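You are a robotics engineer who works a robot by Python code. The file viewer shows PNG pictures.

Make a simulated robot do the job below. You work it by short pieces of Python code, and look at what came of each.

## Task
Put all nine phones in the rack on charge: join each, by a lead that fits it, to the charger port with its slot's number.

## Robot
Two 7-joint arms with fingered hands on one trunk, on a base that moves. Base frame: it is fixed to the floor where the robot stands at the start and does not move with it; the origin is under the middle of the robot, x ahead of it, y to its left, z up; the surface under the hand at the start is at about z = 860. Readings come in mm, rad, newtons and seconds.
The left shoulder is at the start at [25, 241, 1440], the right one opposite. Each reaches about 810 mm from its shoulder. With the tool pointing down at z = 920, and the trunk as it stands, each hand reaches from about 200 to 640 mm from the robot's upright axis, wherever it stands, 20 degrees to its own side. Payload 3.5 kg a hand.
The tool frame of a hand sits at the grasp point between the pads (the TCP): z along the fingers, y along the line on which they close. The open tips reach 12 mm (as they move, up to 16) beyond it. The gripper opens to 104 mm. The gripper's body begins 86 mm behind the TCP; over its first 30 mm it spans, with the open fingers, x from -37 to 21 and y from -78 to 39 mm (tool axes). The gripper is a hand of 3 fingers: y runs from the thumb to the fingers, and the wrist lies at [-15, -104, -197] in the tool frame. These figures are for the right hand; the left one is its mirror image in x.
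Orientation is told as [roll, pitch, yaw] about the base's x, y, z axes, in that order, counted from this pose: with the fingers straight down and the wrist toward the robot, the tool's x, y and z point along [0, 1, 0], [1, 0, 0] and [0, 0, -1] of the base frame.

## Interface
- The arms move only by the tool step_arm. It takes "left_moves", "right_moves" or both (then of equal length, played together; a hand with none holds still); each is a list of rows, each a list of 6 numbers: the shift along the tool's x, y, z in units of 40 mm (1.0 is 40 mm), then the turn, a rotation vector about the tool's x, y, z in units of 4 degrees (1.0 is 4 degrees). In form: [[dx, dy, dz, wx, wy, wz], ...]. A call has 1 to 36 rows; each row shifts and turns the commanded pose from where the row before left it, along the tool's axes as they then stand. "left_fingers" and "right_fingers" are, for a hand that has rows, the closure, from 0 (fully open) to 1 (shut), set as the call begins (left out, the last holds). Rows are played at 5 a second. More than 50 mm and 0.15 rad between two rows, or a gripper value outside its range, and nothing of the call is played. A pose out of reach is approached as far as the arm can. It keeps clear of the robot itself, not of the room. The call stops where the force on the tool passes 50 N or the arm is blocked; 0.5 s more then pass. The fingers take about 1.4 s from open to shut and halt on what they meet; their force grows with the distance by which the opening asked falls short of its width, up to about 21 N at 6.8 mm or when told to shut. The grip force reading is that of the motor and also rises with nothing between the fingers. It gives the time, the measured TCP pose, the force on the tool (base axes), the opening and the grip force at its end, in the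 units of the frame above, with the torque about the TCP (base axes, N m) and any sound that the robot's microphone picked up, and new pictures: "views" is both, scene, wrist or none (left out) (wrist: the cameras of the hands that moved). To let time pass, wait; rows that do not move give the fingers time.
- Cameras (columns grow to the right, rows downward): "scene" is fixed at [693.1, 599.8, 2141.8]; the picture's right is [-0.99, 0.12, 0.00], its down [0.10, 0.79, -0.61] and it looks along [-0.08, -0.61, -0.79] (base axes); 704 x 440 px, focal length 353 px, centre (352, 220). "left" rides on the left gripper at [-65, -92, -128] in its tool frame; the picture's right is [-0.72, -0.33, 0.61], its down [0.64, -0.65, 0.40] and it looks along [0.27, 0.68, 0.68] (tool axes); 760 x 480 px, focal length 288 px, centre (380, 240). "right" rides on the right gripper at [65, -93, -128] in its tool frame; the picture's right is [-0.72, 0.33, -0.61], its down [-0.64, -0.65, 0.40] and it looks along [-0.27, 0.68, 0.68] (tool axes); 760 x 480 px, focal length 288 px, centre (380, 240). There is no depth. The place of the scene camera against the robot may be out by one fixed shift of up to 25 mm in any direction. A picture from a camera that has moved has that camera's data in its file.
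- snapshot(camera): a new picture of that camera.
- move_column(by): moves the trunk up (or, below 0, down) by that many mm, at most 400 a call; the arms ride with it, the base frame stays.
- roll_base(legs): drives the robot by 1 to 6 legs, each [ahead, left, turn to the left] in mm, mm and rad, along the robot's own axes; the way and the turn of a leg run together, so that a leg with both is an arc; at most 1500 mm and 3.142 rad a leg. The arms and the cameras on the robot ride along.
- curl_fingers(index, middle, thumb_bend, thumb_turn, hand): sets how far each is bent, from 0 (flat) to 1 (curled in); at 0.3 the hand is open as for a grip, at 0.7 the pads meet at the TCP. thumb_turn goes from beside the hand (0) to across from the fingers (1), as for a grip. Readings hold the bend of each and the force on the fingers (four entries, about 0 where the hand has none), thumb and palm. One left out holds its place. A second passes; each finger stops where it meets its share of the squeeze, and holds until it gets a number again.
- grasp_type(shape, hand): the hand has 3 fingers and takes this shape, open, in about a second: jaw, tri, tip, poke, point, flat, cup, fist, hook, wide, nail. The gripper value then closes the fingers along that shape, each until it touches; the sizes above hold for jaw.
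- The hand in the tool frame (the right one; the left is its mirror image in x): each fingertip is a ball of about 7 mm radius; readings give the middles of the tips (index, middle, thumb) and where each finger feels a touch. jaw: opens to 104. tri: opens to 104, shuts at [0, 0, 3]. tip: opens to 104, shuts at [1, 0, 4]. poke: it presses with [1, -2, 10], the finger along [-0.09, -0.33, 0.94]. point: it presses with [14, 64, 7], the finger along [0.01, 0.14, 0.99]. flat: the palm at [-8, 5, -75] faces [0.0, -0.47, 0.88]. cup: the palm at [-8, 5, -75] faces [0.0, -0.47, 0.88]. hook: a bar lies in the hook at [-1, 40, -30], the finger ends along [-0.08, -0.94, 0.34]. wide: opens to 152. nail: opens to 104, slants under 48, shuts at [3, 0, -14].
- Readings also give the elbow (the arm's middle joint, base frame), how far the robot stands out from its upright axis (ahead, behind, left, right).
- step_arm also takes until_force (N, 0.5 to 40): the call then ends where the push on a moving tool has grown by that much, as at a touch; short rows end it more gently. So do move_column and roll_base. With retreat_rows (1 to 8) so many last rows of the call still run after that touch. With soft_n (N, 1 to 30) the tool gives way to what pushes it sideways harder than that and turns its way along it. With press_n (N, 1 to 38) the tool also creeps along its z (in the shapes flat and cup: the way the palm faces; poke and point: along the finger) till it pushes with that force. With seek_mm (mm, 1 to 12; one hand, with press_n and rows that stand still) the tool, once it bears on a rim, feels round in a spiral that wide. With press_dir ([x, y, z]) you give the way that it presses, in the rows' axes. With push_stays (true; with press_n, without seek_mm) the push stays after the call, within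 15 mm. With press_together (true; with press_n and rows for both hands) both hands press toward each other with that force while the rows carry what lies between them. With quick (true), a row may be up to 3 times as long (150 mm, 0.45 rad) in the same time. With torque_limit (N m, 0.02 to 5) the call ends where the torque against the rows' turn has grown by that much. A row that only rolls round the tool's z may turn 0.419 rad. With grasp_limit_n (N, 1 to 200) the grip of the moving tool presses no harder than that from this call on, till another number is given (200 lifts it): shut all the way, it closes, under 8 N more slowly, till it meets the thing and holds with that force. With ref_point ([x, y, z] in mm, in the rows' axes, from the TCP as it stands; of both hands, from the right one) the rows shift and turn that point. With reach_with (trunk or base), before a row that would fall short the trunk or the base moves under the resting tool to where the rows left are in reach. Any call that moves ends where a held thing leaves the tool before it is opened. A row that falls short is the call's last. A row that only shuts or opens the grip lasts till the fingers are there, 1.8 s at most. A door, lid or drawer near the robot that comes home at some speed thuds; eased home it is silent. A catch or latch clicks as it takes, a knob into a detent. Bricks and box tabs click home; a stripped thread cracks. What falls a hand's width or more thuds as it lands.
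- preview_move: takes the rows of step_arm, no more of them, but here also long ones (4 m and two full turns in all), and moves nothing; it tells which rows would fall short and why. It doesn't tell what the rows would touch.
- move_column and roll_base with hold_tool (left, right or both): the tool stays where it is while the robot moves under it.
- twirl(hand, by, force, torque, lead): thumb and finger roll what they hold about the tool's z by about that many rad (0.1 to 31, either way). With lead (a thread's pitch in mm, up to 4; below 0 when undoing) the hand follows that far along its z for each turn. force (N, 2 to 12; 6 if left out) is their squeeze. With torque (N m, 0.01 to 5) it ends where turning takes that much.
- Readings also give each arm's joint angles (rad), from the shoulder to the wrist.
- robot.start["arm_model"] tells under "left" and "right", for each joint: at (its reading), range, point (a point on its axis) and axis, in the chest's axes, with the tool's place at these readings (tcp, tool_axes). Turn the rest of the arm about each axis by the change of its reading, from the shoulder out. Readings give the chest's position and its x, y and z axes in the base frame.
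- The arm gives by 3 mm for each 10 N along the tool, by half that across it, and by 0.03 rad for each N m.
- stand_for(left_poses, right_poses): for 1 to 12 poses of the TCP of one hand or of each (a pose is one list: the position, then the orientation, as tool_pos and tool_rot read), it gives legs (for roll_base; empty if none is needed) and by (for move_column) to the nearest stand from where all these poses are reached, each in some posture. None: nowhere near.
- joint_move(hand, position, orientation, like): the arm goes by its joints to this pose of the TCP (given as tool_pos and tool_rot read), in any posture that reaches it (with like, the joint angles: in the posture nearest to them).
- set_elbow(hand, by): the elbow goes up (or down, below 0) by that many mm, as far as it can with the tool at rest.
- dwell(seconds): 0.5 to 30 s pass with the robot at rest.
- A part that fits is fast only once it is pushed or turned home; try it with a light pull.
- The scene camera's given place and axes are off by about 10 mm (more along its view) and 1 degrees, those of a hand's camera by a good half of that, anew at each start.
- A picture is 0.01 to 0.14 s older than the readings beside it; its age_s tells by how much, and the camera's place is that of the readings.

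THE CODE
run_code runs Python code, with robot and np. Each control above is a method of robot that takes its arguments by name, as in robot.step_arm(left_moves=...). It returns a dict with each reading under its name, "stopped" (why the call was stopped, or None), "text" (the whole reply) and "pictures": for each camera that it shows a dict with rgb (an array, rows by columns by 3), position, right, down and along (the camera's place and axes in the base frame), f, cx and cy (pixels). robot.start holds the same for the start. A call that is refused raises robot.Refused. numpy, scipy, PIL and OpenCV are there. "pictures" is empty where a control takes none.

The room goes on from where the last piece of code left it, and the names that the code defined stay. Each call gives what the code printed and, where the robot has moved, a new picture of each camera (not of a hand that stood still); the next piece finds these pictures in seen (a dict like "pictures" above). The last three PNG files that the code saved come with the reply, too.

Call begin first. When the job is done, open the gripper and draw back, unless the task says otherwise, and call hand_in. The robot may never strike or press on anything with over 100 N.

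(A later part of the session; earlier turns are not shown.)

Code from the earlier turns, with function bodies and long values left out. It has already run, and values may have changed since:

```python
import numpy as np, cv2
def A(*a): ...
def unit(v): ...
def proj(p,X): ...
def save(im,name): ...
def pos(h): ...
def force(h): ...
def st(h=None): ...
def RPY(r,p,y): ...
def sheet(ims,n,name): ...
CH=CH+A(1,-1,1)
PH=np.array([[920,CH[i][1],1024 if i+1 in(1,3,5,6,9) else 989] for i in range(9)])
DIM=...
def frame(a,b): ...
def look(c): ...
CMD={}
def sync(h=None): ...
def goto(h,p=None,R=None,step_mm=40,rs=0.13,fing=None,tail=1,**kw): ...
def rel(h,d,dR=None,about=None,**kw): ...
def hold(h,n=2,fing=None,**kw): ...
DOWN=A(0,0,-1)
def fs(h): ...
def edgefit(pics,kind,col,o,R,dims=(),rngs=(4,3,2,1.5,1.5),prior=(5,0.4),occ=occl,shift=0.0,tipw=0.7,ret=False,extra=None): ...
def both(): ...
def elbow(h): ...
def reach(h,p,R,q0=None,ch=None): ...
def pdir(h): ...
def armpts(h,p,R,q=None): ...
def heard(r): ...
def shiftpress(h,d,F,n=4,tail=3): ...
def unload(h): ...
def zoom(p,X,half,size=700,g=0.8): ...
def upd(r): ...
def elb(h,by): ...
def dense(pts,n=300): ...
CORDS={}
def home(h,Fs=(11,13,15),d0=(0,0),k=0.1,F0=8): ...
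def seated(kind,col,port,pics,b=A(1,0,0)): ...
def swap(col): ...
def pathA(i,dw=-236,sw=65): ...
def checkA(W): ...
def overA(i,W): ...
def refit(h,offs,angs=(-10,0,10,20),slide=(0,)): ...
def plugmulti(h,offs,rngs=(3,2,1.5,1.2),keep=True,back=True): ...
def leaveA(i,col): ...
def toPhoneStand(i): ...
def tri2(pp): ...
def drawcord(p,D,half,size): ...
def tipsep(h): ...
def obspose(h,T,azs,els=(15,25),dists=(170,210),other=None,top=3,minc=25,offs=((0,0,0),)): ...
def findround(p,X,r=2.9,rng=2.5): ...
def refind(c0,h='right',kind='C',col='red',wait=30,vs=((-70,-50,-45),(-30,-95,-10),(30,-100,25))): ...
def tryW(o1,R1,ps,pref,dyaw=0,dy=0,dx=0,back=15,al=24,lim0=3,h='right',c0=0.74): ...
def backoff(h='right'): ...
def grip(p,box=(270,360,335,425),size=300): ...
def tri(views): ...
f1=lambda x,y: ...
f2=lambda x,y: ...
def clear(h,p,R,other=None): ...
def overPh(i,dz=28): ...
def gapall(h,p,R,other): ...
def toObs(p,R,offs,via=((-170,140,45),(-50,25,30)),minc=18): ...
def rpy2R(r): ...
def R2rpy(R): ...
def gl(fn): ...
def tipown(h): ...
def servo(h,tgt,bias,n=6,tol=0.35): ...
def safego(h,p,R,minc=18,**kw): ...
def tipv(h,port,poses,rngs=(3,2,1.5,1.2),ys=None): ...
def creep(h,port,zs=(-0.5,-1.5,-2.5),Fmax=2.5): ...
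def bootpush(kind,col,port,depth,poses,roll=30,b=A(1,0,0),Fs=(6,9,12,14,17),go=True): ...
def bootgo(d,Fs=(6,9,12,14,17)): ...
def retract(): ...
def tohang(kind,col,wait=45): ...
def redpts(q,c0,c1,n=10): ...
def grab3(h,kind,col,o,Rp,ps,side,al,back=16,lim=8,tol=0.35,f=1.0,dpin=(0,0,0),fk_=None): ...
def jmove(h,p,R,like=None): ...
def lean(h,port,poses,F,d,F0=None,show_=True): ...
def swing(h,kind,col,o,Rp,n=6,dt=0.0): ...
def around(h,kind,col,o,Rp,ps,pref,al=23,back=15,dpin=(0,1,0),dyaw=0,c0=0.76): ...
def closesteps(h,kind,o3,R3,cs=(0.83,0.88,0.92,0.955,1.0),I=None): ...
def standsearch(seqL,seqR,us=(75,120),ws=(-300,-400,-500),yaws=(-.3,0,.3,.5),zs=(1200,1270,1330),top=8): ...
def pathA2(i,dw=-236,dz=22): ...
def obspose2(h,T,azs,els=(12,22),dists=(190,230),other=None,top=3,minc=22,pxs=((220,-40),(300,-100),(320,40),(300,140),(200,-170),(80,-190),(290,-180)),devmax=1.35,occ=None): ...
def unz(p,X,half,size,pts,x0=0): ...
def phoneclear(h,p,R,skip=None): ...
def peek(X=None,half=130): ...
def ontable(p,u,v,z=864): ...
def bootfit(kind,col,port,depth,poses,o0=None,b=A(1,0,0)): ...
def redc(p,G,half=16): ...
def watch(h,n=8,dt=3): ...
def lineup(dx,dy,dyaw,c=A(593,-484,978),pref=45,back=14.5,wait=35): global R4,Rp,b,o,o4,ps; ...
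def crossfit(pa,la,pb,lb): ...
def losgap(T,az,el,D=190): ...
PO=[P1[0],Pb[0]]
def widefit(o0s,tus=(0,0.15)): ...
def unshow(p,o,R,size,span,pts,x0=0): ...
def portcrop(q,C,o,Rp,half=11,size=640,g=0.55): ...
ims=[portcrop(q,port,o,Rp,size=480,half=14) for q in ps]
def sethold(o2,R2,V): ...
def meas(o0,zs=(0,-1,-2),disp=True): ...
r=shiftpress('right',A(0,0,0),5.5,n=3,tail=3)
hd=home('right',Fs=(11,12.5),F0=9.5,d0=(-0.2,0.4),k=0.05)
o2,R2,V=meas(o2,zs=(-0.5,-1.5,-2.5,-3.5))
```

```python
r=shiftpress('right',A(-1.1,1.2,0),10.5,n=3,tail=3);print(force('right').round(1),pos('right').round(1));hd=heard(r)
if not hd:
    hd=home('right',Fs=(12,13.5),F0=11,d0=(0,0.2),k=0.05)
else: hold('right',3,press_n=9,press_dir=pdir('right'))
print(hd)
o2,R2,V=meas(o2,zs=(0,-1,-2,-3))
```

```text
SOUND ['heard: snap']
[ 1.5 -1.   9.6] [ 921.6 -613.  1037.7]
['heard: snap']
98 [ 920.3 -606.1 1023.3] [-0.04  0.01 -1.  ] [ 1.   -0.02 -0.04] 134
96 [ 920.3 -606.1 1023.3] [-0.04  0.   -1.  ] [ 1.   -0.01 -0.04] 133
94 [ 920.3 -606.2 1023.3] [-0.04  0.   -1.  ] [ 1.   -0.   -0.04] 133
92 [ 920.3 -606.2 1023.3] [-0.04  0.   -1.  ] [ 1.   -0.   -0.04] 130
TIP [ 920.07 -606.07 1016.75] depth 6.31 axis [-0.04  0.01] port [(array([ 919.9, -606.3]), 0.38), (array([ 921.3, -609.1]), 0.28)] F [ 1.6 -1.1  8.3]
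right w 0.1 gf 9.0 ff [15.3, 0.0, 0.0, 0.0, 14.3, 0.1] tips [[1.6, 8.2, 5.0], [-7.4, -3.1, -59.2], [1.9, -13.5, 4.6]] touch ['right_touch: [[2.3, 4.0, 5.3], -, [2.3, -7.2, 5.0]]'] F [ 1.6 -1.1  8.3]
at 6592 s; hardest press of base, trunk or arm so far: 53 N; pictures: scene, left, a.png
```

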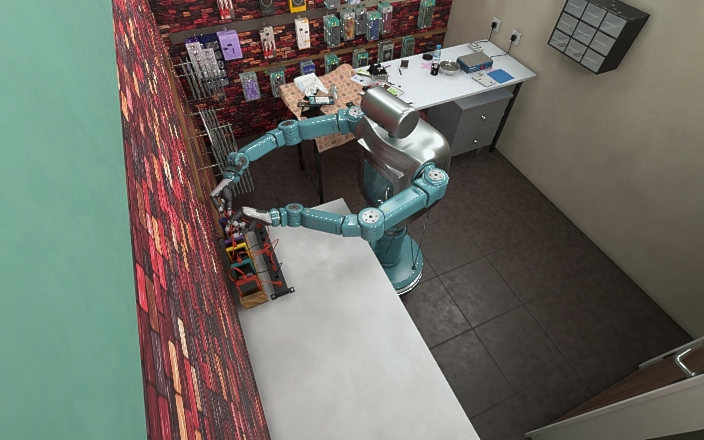

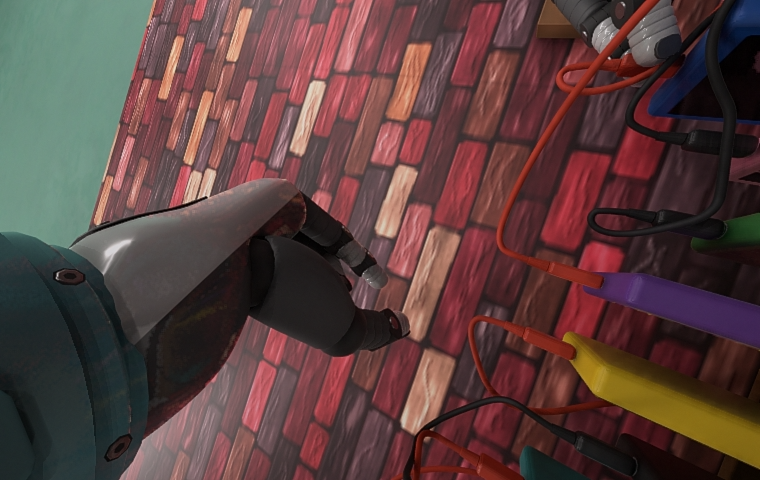

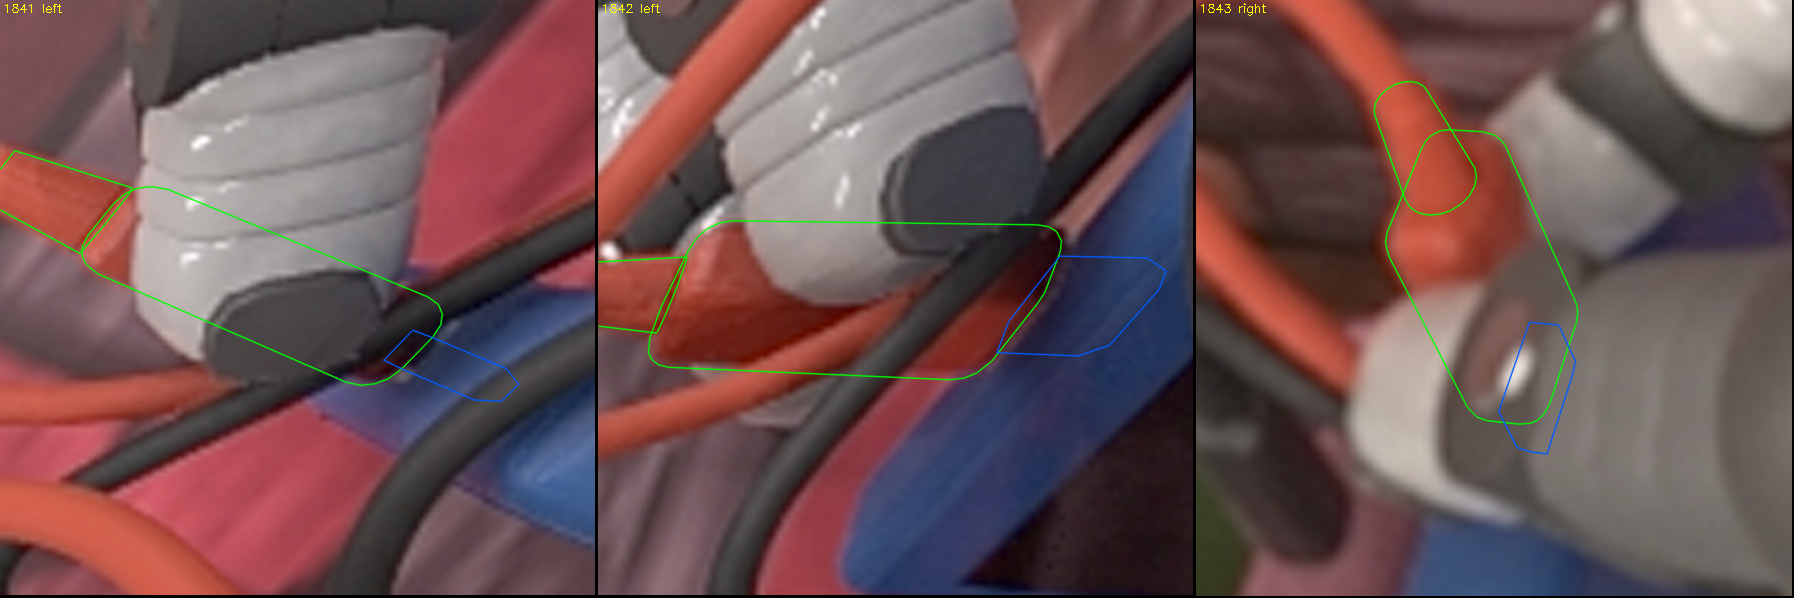

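```python
unload('right');print(force('right').round(1))
hold('right',4,0.86);sync('right');fs('right')
for d,s in(((0,-7,10),2),((0,-12,12),3),((-3,-12,18),4),((-12,-15,20),6)):
    r=rel('right',d,step_mm=s,until_force=1.8);print(pos('right').round(1),force('right').round(1),r['stopped'])
    if r['stopped']:break
a,b=both();sheet([zoom(a,PH[8]+A(0,0,15),110,640),zoom(b,PH[8]+A(0,0,15),110,640)],2,'a.png')
```

```text
[ 1.2 -1.2  0.4]
right w 16.9 gf 0.1 ff [0.0, 0.0, 0.1, 0.0, 0.1, 0.0] tips [[0.2, 15.4, 4.2], [-9.3, -3.9, -46.9], [-0.2, -15.2, 3.1]] touch [] F [-0.4  0.1  1. ]
[ 921.1 -619.4 1048.3] [ 0.2  0.  -0.6] None
[ 921.7 -630.  1059.3] [ 0.3  0.2 -0.4] None
[ 917.6 -642.8 1078.7] [ 0.6 -0.3 -0.1] None
[ 905.4 -659.2 1097.5] [-0.3  0.2  0.3] None
at 6605 s; hardest press of base, trunk or arm so far: 53 N; pictures: scene, right, a.png
```

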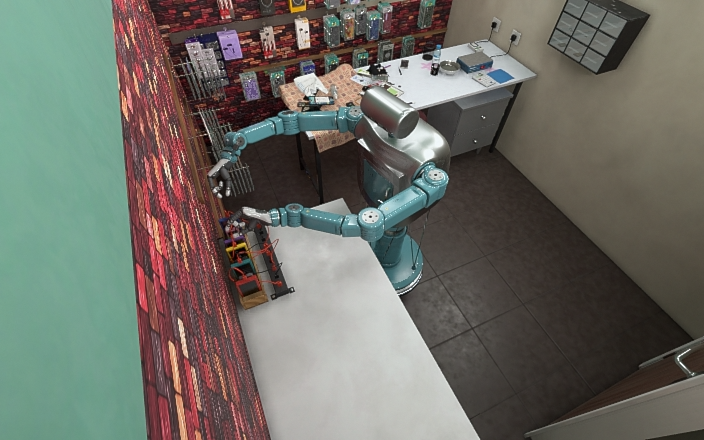

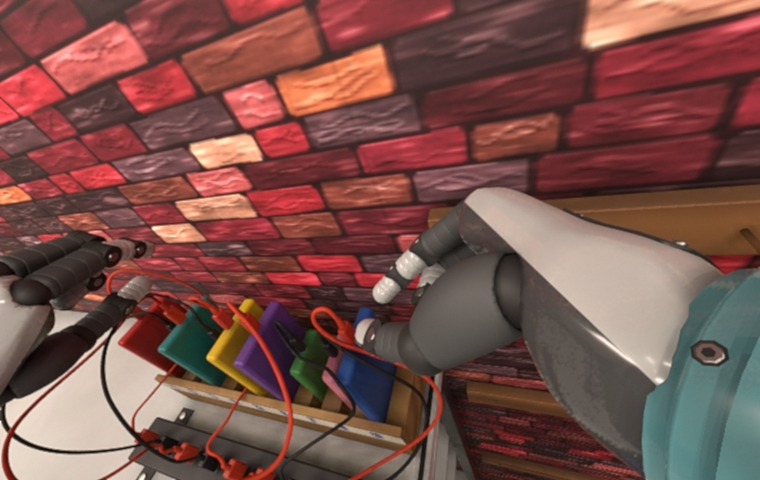

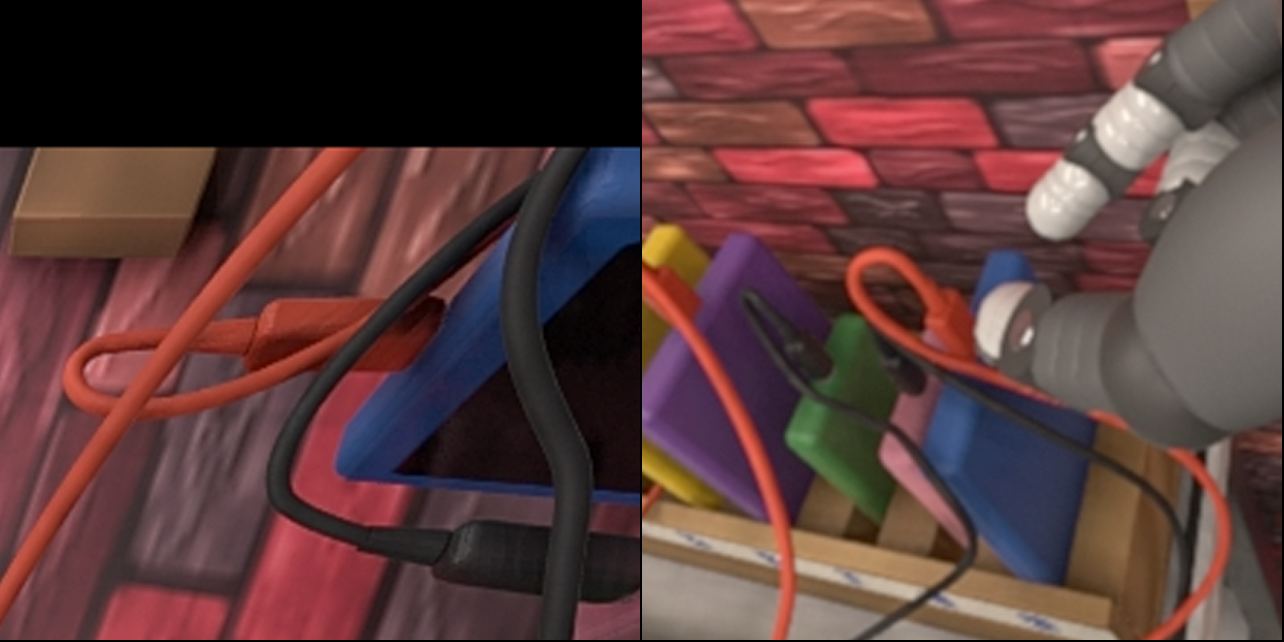

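```python
r=goto('right',(820,-700,1130),RPY(40,0,0),step_mm=10,tail=0,until_force=3)
r=goto('right',(640,-760,1140),RPY(25,0,0),step_mm=20,tail=1)
V=[look('left')];safego('left',*PO[0]);V.append(look('left'))
o9=seated('C','red',A(920.3,-607.5,1023.06),V)
```

```text
seated [-0.35  0.57  0.07] [-0.03 -0.05] {'n': 193, 'med': 0.18, 'good': 148}
at 6615 s; hardest press of base, trunk or arm so far: 53 N; pictures: scene, right, left, a.png
```

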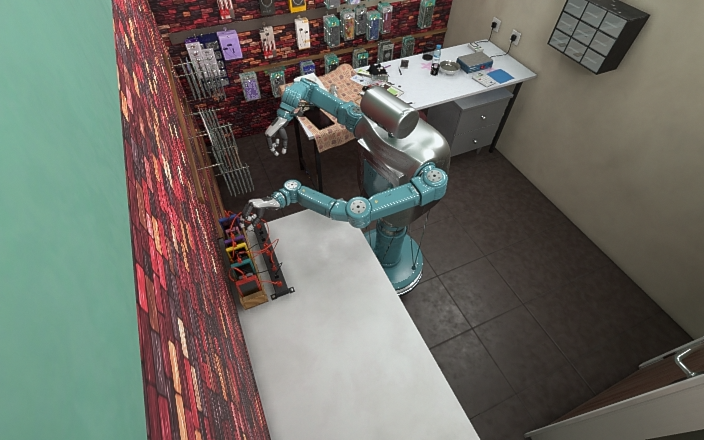

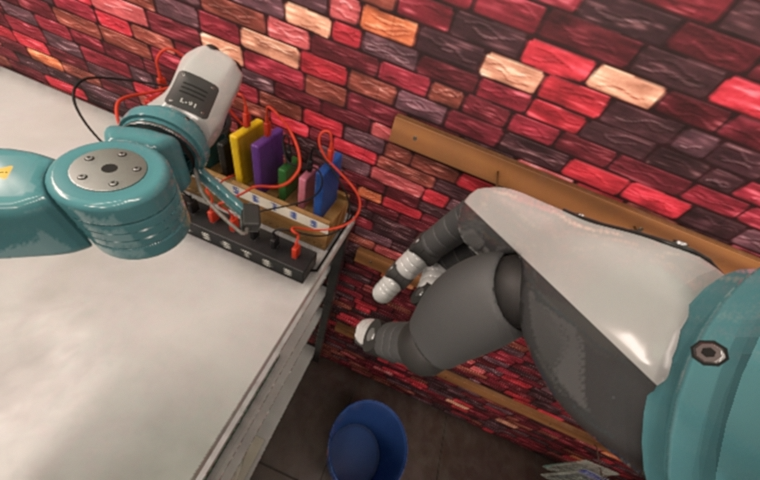

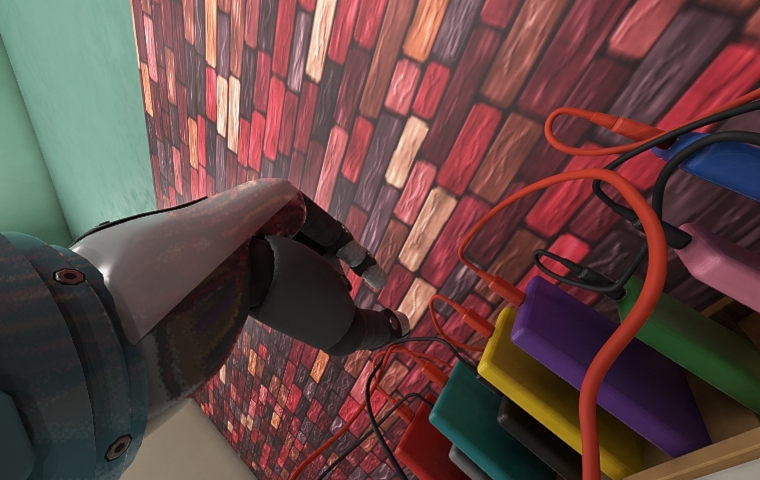

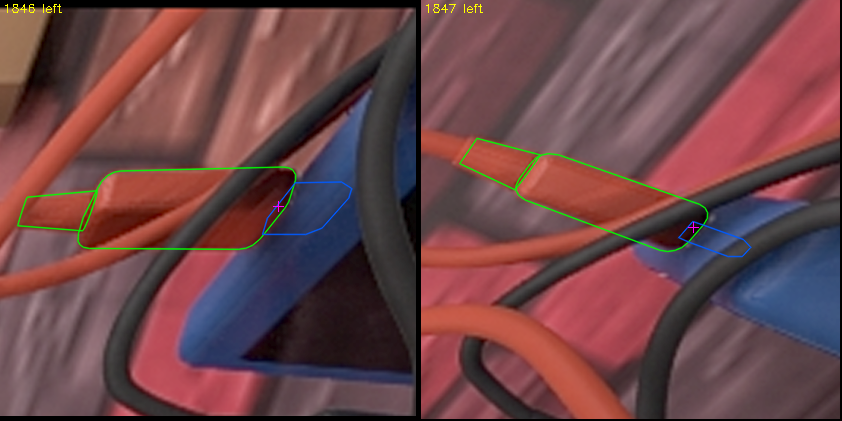

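```python
p_,R_=CMD['left'];safego('left',p_+A(-80,40,35),R_,tail=0);safego('left',A(640,-420,1130),RPY(0,-35,10),step_mm=20,tail=1)
CORDS[9]=dense(np.array([[817,-610,930],[830,-612,955],[840,-650,985],[865,-690,1010],[900,-665,1012],[911,-620,1025],[912,-600,1045],[916,-588,1070],[920,-606,1056]],float),20)
other=armpts('right',*CMD['right'])
print([ (k+1,np.round(PH[k]).tolist()) for k in range(9)])
INS=[]
for w in (-340,-460,-570):
    P_=obspose2('left',A(880,w,975),(180,),els=(16,24),dists=(270,300),other=other,top=1,minc=45,pxs=((220,-40),(200,-100),(150,-130),(230,30),(80,-150)))
    INS+=P_
st()
```

```text
[(1, [922.0, -306.0, 1023.0]), (2, [922.0, -344.0, 988.0]), (3, [922.0, -382.0, 1023.0]), (4, [922.0, -420.0, 988.0]), (5, [922.0, -458.0, 1023.0]), (6, [921.0, -496.0, 1023.0]), (7, [921.0, -534.0, 988.0]), (8, [922.0, -572.0, 988.0]), (9, [921.0, -610.0, 1023.0])]
obs az,el,D (180, 24, 270) px (80, -150) clear 54 los 14 [ 730. -246.  959.] [-3. -9. 17.] 0.68 [ 361. -123. 1063.] [ 1.25  0.64 -0.98  1.66  0.61 -1.33  0.92]
obs az,el,D (180, 16, 300) px (80, -150) clear 59 los 26 [ 703. -372.  940.] [-10. -15.  20.] 0.55 [ 377. -163. 1028.] [ 1.16  0.49 -1.11  1.89  0.3  -1.45  1.3 ]
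obs az,el,D (180, 24, 270) px (230, 30) clear 54 los 17 [ 790. -473. 1082.] [ 11. -50.   1.] 0.56 [ 449. -249. 1094.] [ 1.47  0.16 -1.39  1.63 -0.18 -1.38  1.29]
left p [ 639.42 -419.53 1126.5 ] rpy [  0.2 -34.8   9.9] F [-0.3 -0.2  0.1] w 17.0 gf 0.0 q [ 1.49  0.37 -1.09  2.26  0.27 -1.91  1.2 ]
right p [ 639.14 -760.4  1138.6 ] rpy [25.3 -0.2 -0.3] F [-0.2 -0.8 -0.2] w 16.9 gf 0.1 q [ 1.87  1.41 -1.15  2.23  1.53 -1.34  1.24]
base [ 142.2  -583.      0.21] chest [ 198.8  -569.52 1170.5 ] t 6618.9 stopped None
at 6619 s; hardest press of base, trunk or arm so far: 53 N; pictures: scene, left
```

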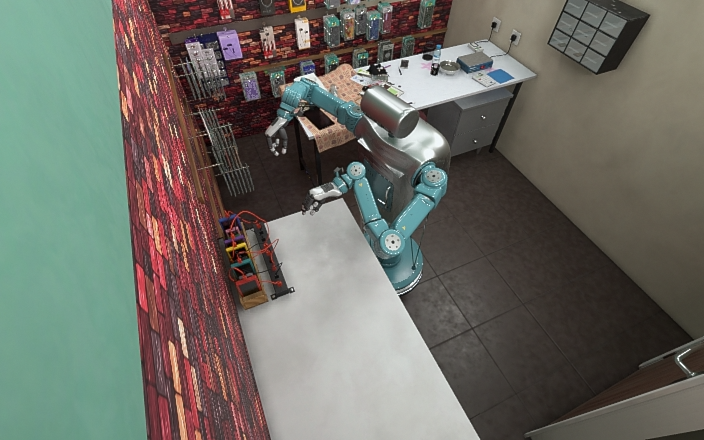

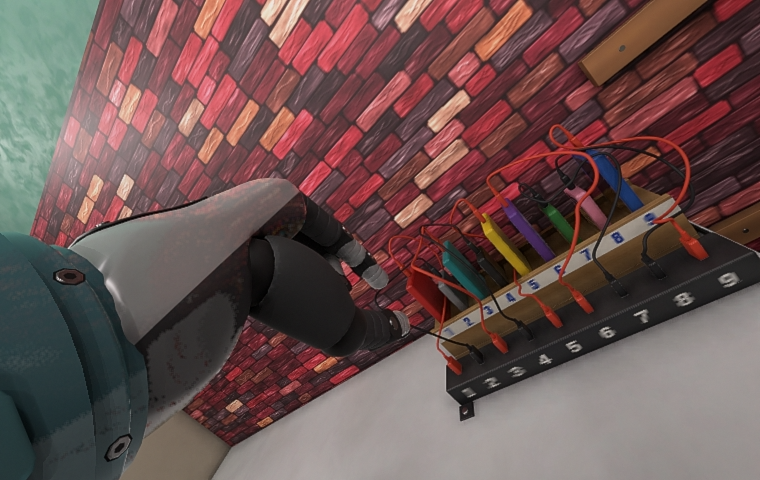

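```python
Ri=INS[2][1];VV=[]
for p_ in (A(770,-473,1075),A(745,-360,1075),A(745,-250,1075)):
    r_=reach('left',p_,Ri);g=gapall('left',p_,Ri,other);print(p_,r_['e'],r_['el'],round(g))
    if g>25 and r_['e']<1:
        safego('left',p_,Ri);VV.append(look('left'))
def upright(q,X,hw=22,hh=26,s=7):
    v=unit(X-q['position']);rt=unit(np.cross(v,[0,0,1.]));up=np.cross(rt,v)
    xs,ys=np.meshgrid(np.arange(-hw*s,hw*s)/s,np.arange(hh*s,-hh*s,-1)/s)
    U=proj(q,X+xs[...,None]*rt+ys[...,None]*up).astype(np.float32)
    im=cv2.remap(np.ascontiguousarray(q['rgb']),U[...,0]-.5,U[...,1]-.5,cv2.INTER_CUBIC)
    return (255*(im/255.)**0.65).astype(np.uint8)
ims=[]
for P_ in (PH,CH):
    row=[]
    for k in range(9):
        q=min(VV,key=lambda q:abs(q['position'][1]-P_[k][1]-(20 if k==8 else 0)));im=upright(q,A(*P_[k])+A(0,0,10),hw=19,hh=26,s=5);cv2.putText(im,str(k+1),(4,16),0,0.6,(255,255,0),2);row.append(im)
    ims+=row
sheet(ims,9,'a.png')
sheet([upright(q,A(880,q['position'][1],985),hw=150,hh=130,s=2) for q in VV[::-1]],3,'b.png')
```

```text
[ 770. -473. 1075.] 0.0 [ 445. -241. 1088.] 53
[ 745. -360. 1075.] 0.0 [ 391. -142. 1090.] 27
Traceback (most recent call last):
  File "code524", line 5, in <module>
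    safego('left',p_,Ri);VV.append(look('left'))
    ~~~~~~^^^^^^^^^^^^^^
  File "code279", line 4, in safego
    if g<minc:raise RuntimeError('tight %.0f'%g)
              ^^^^^^^^^^^^^^^^^^^^^^^^^^^^^^^^^^
RuntimeError: tight 11
at 6622 s; hardest press of base, trunk or arm so far: 53 N; pictures: scene, left
```

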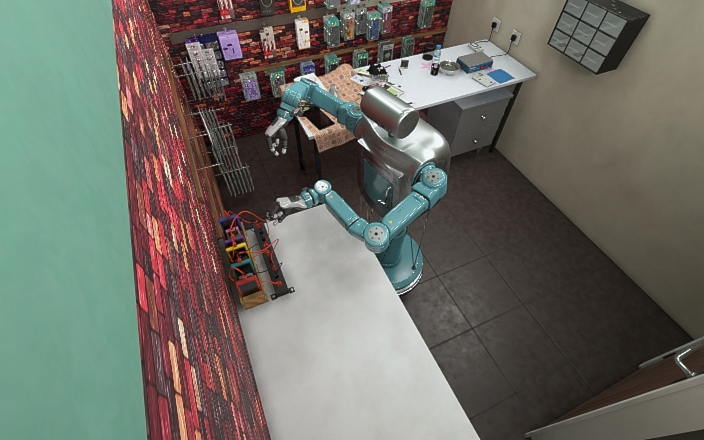

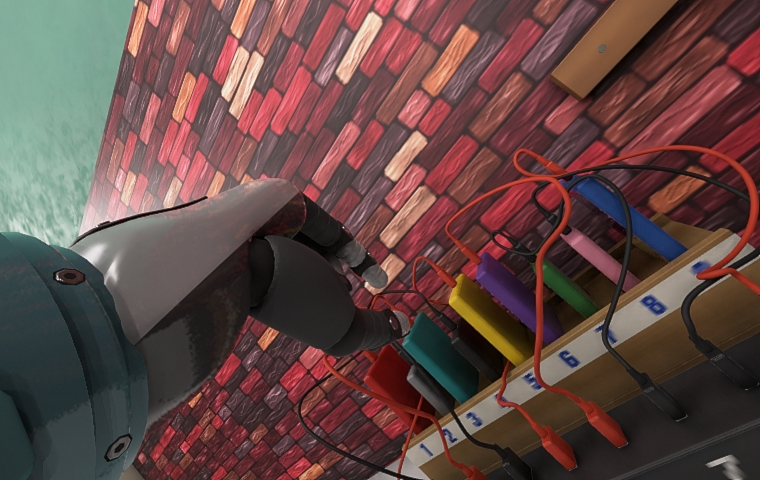

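```python
Rj=RPY(5,-32,8)
for p_ in (A(705,-500,1010),A(680,-380,1010),A(675,-260,1010)):
    r_=reach('left',p_,Rj);g=gapall('left',p_,Rj,other);print(p_,r_['e'],r_['el'],round(g))
def upright(q,X,hw=22,hh=26,s=7):
    v=unit(X-q['position']);rt=unit(np.cross(v,[0,0,1.]));up=np.cross(rt,v)
    xs,ys=np.meshgrid(np.arange(-hw*s,hw*s)/s,np.arange(hh*s,-hh*s,-1)/s)
    U=proj(q,X+xs[...,None]*rt+ys[...,None]*up).astype(np.float32)
    im=cv2.remap(np.ascontiguousarray(q['rgb']),U[...,0]-.5,U[...,1]-.5,cv2.INTER_CUBIC)
    return (255*(im/255.)**0.65).astype(np.uint8)
safego('left',A(700,-490,1075),Ri,tail=0);VW=[]
for p_ in (A(700,-495,1015),A(680,-380,1015),A(675,-260,1015)):
    if reach('left',p_,Rj)['el'][2]<1020:print('low elbow');break
    safego('left',p_,Rj);VW.append(look('left'));print(VW[-1]['position'].round(),elbow('left').round())
sheet([upright(q,A(880,q['position'][1],985),hw=150,hh=130,s=2) for q in VW[::-1]],3,'b.png')
```

```text
[ 705. -500. 1010.] 0.0 [ 444. -265. 1061.] 61
[ 680. -380. 1010.] 0.0 [ 392. -152. 1068.] 65
[ 675. -260. 1010.] 0.0 [ 309.  -72. 1097.] 96
[ 558. -597. 1075.] [ 441. -260. 1056.]
[ 539. -481. 1073.] [ 392. -153. 1055.]
[ 534. -364. 1072.] [ 310.  -76. 1078.]
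at 6630 s; hardest press of base, trunk or arm so far: 53 N; pictures: scene, left, b.png
```

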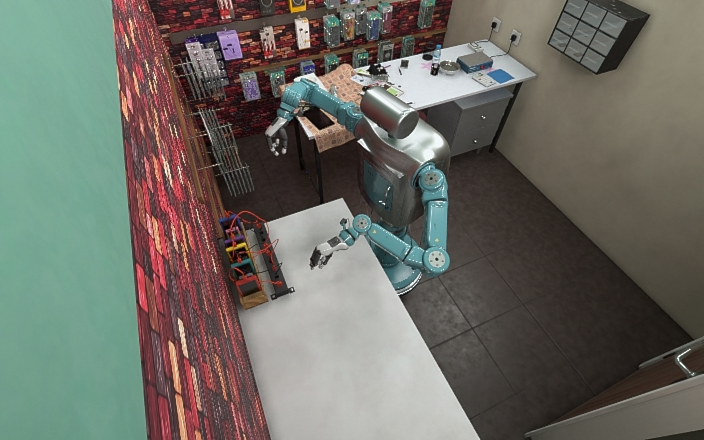

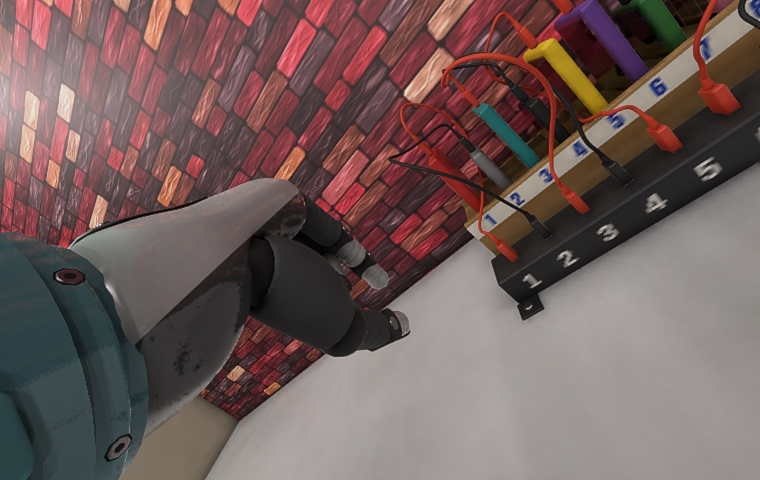

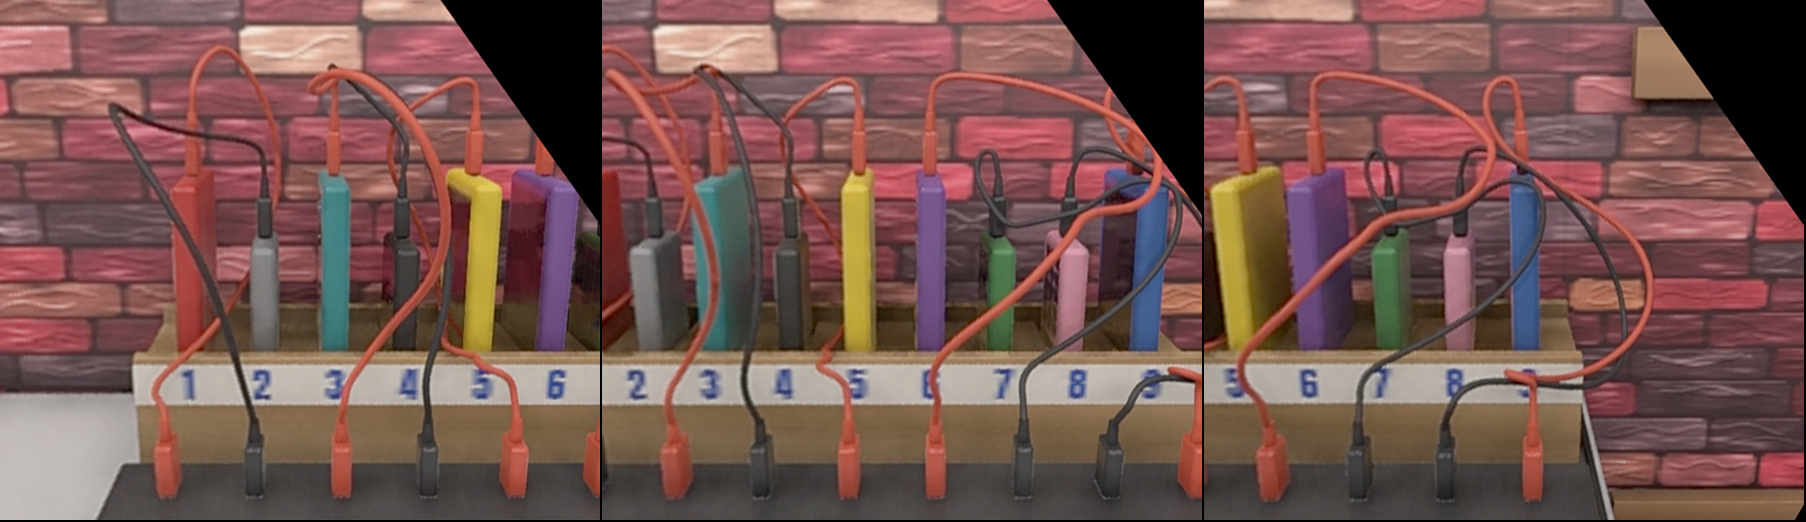

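```python
ims=[]
for P_ in (PH,CH):
    for k in range(9):
        q=min(VW,key=lambda q:abs(q['position'][1]-P_[k][1]));im=upright(q,A(*P_[k])+A(0,0,12),hw=16,hh=26,s=6);cv2.putText(im,str(k+1),(4,16),0,0.6,(255,255,0),2);ims.append(im)
sheet(ims,9,'a.png')
cols=['red','black','red','black','red','red','black','black','red']
for k in range(9):
    try:
        Q=[q for q in VW+VV if 20<proj(q,CH[k])[0]<740 and 20<proj(q,CH[k])[1]<470 and abs(q['position'][1]-CH[k][1])<170]
        o1,R1,info=edgefit(Q,'A',cols[k],CH[k],frame(DOWN,(1,0,0)),prior=(2,0.1),rngs=(4,3,2,1.5,1.2),tipw=0);print(k+1,'A',(o1-CH[k]).round(1),info['good'],info['n'],len(Q))
    except Exception as ex:print(k+1,ex)
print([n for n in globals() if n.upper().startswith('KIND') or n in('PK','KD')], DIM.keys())
```

```text
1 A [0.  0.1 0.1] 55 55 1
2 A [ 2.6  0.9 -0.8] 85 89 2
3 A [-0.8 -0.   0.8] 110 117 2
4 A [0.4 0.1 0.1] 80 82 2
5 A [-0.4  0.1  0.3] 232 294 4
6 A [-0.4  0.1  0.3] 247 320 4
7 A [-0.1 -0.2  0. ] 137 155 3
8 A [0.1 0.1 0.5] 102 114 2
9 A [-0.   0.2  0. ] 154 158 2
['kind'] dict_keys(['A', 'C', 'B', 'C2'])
at 6630 s; hardest press of base, trunk or arm so far: 53 N; pictures: a.png
```

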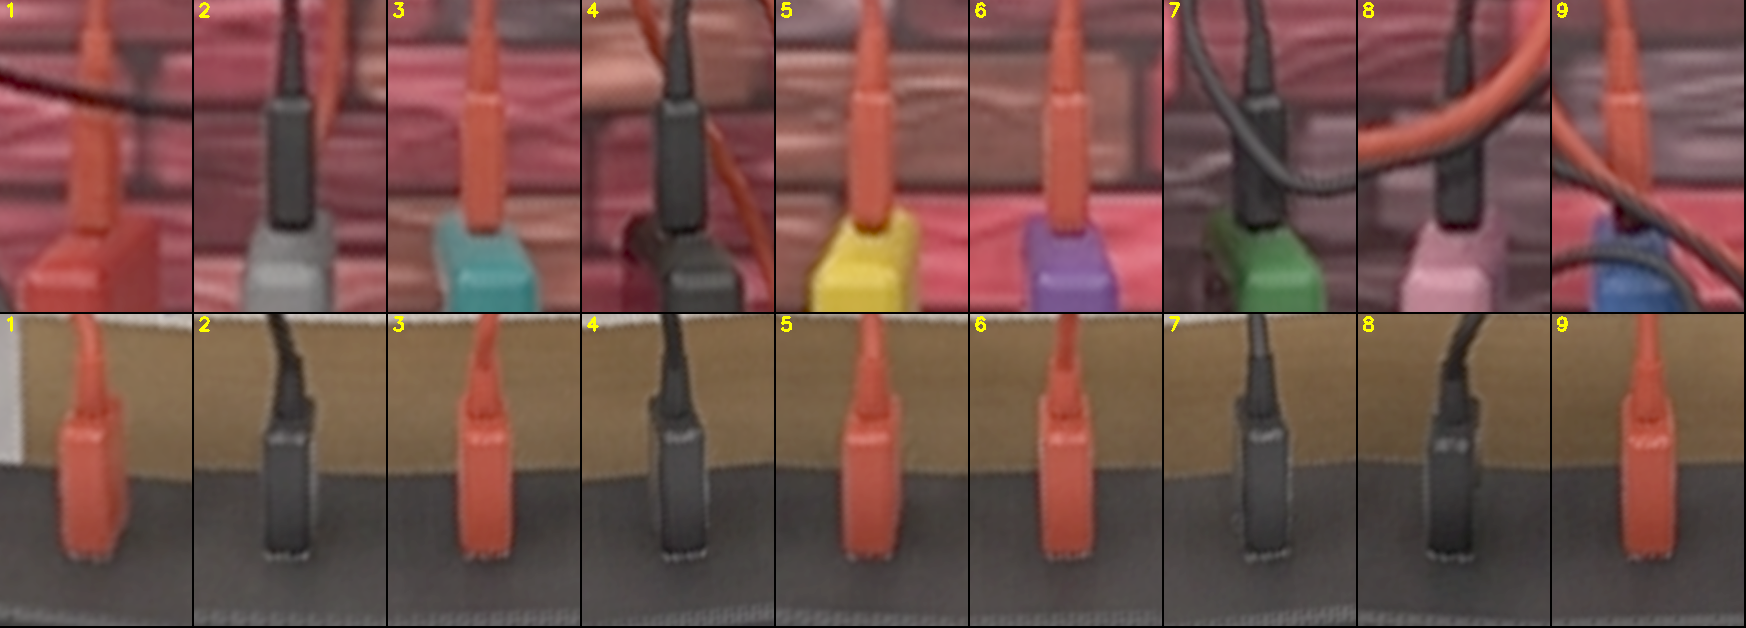

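```python
safego('left',A(570,-300,1120),RPY(-10,-25,10),step_mm=20,tail=1)
safego('right',A(570,-760,1140),RPY(15,-15,5),step_mm=20,tail=1)
hold('left',8,0.0,grasp_limit_n=200);hold('right',8,0.0,grasp_limit_n=200)
r=upd(robot.dwell(seconds=5));print([l for l in r['text'].split('\n') if 'heard' in l or 'sound' in l.lower()])
st();a,b=both()
save(upright(a,A(880,-458,985),hw=230,hh=130,s=3),'a.png')
```

```text
SHORT right [20.94 -0.19 -1.8 ] stops so far: 2
goto off right [20.94 -0.19 -1.8 ] [ 0.05  0.08 -0.02]
[]
left p [ 568.26 -302.09 1119.4 ] rpy [ -9.7 -24.8   9.8] F [ 0.4 -0.2 -0.6] w 97.9 gf 0.1 q [ 1.45  1.04 -0.86  2.49  0.85 -1.5   1.26]
right p [ 590.97 -760.1  1138.3 ] rpy [ 18.  -10.5   3.2] F [ 0.5 -0.6  0.5] w 90.3 gf 0.1 q [ 1.91  1.51 -1.08  2.51  1.45 -1.37  1.29]
base [ 142.2  -583.      0.21] chest [ 200.57 -570.25 1168.8 ] t 6651.8 stopped None
at 6654 s; hardest press of base, trunk or arm so far: 53 N; pictures: scene, right, left, a.png
```

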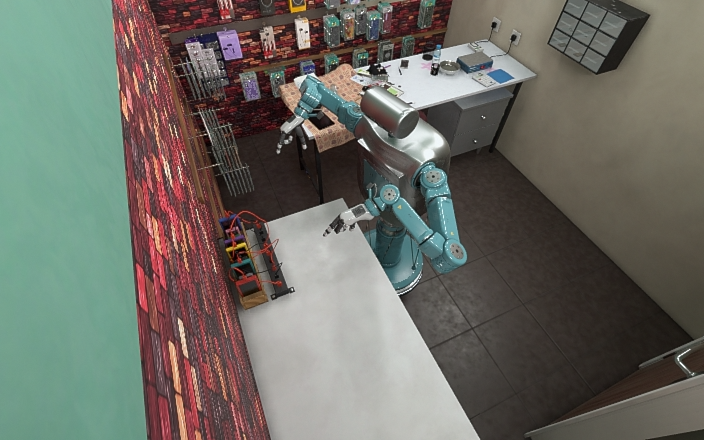

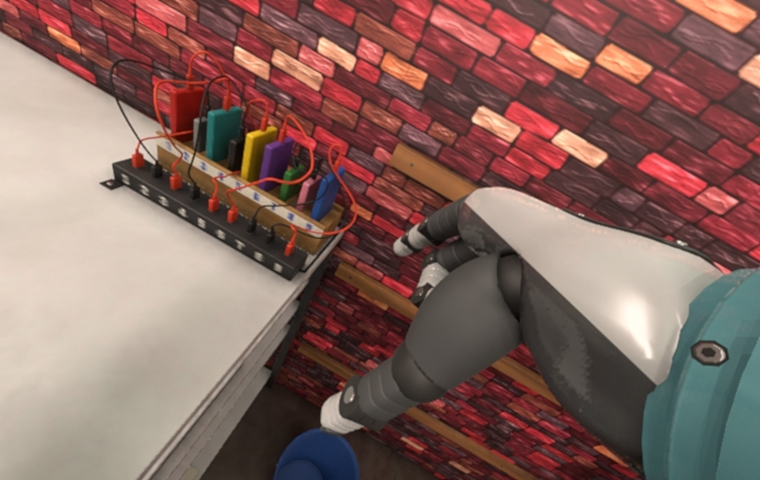

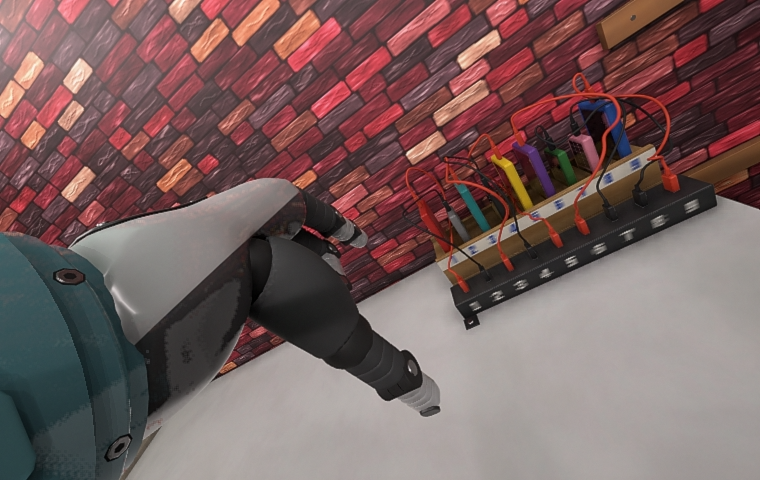

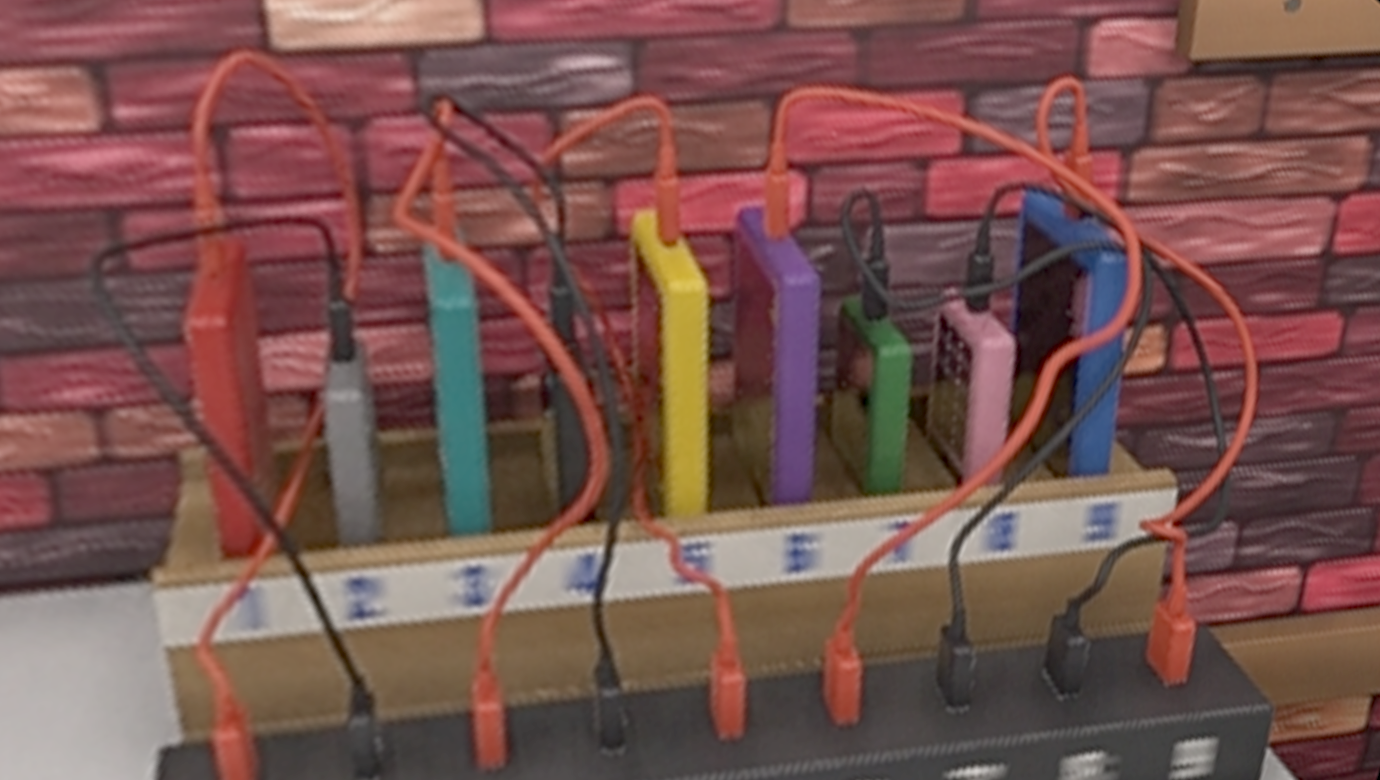

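Request:
hand_in()

```text
Handed in.
```

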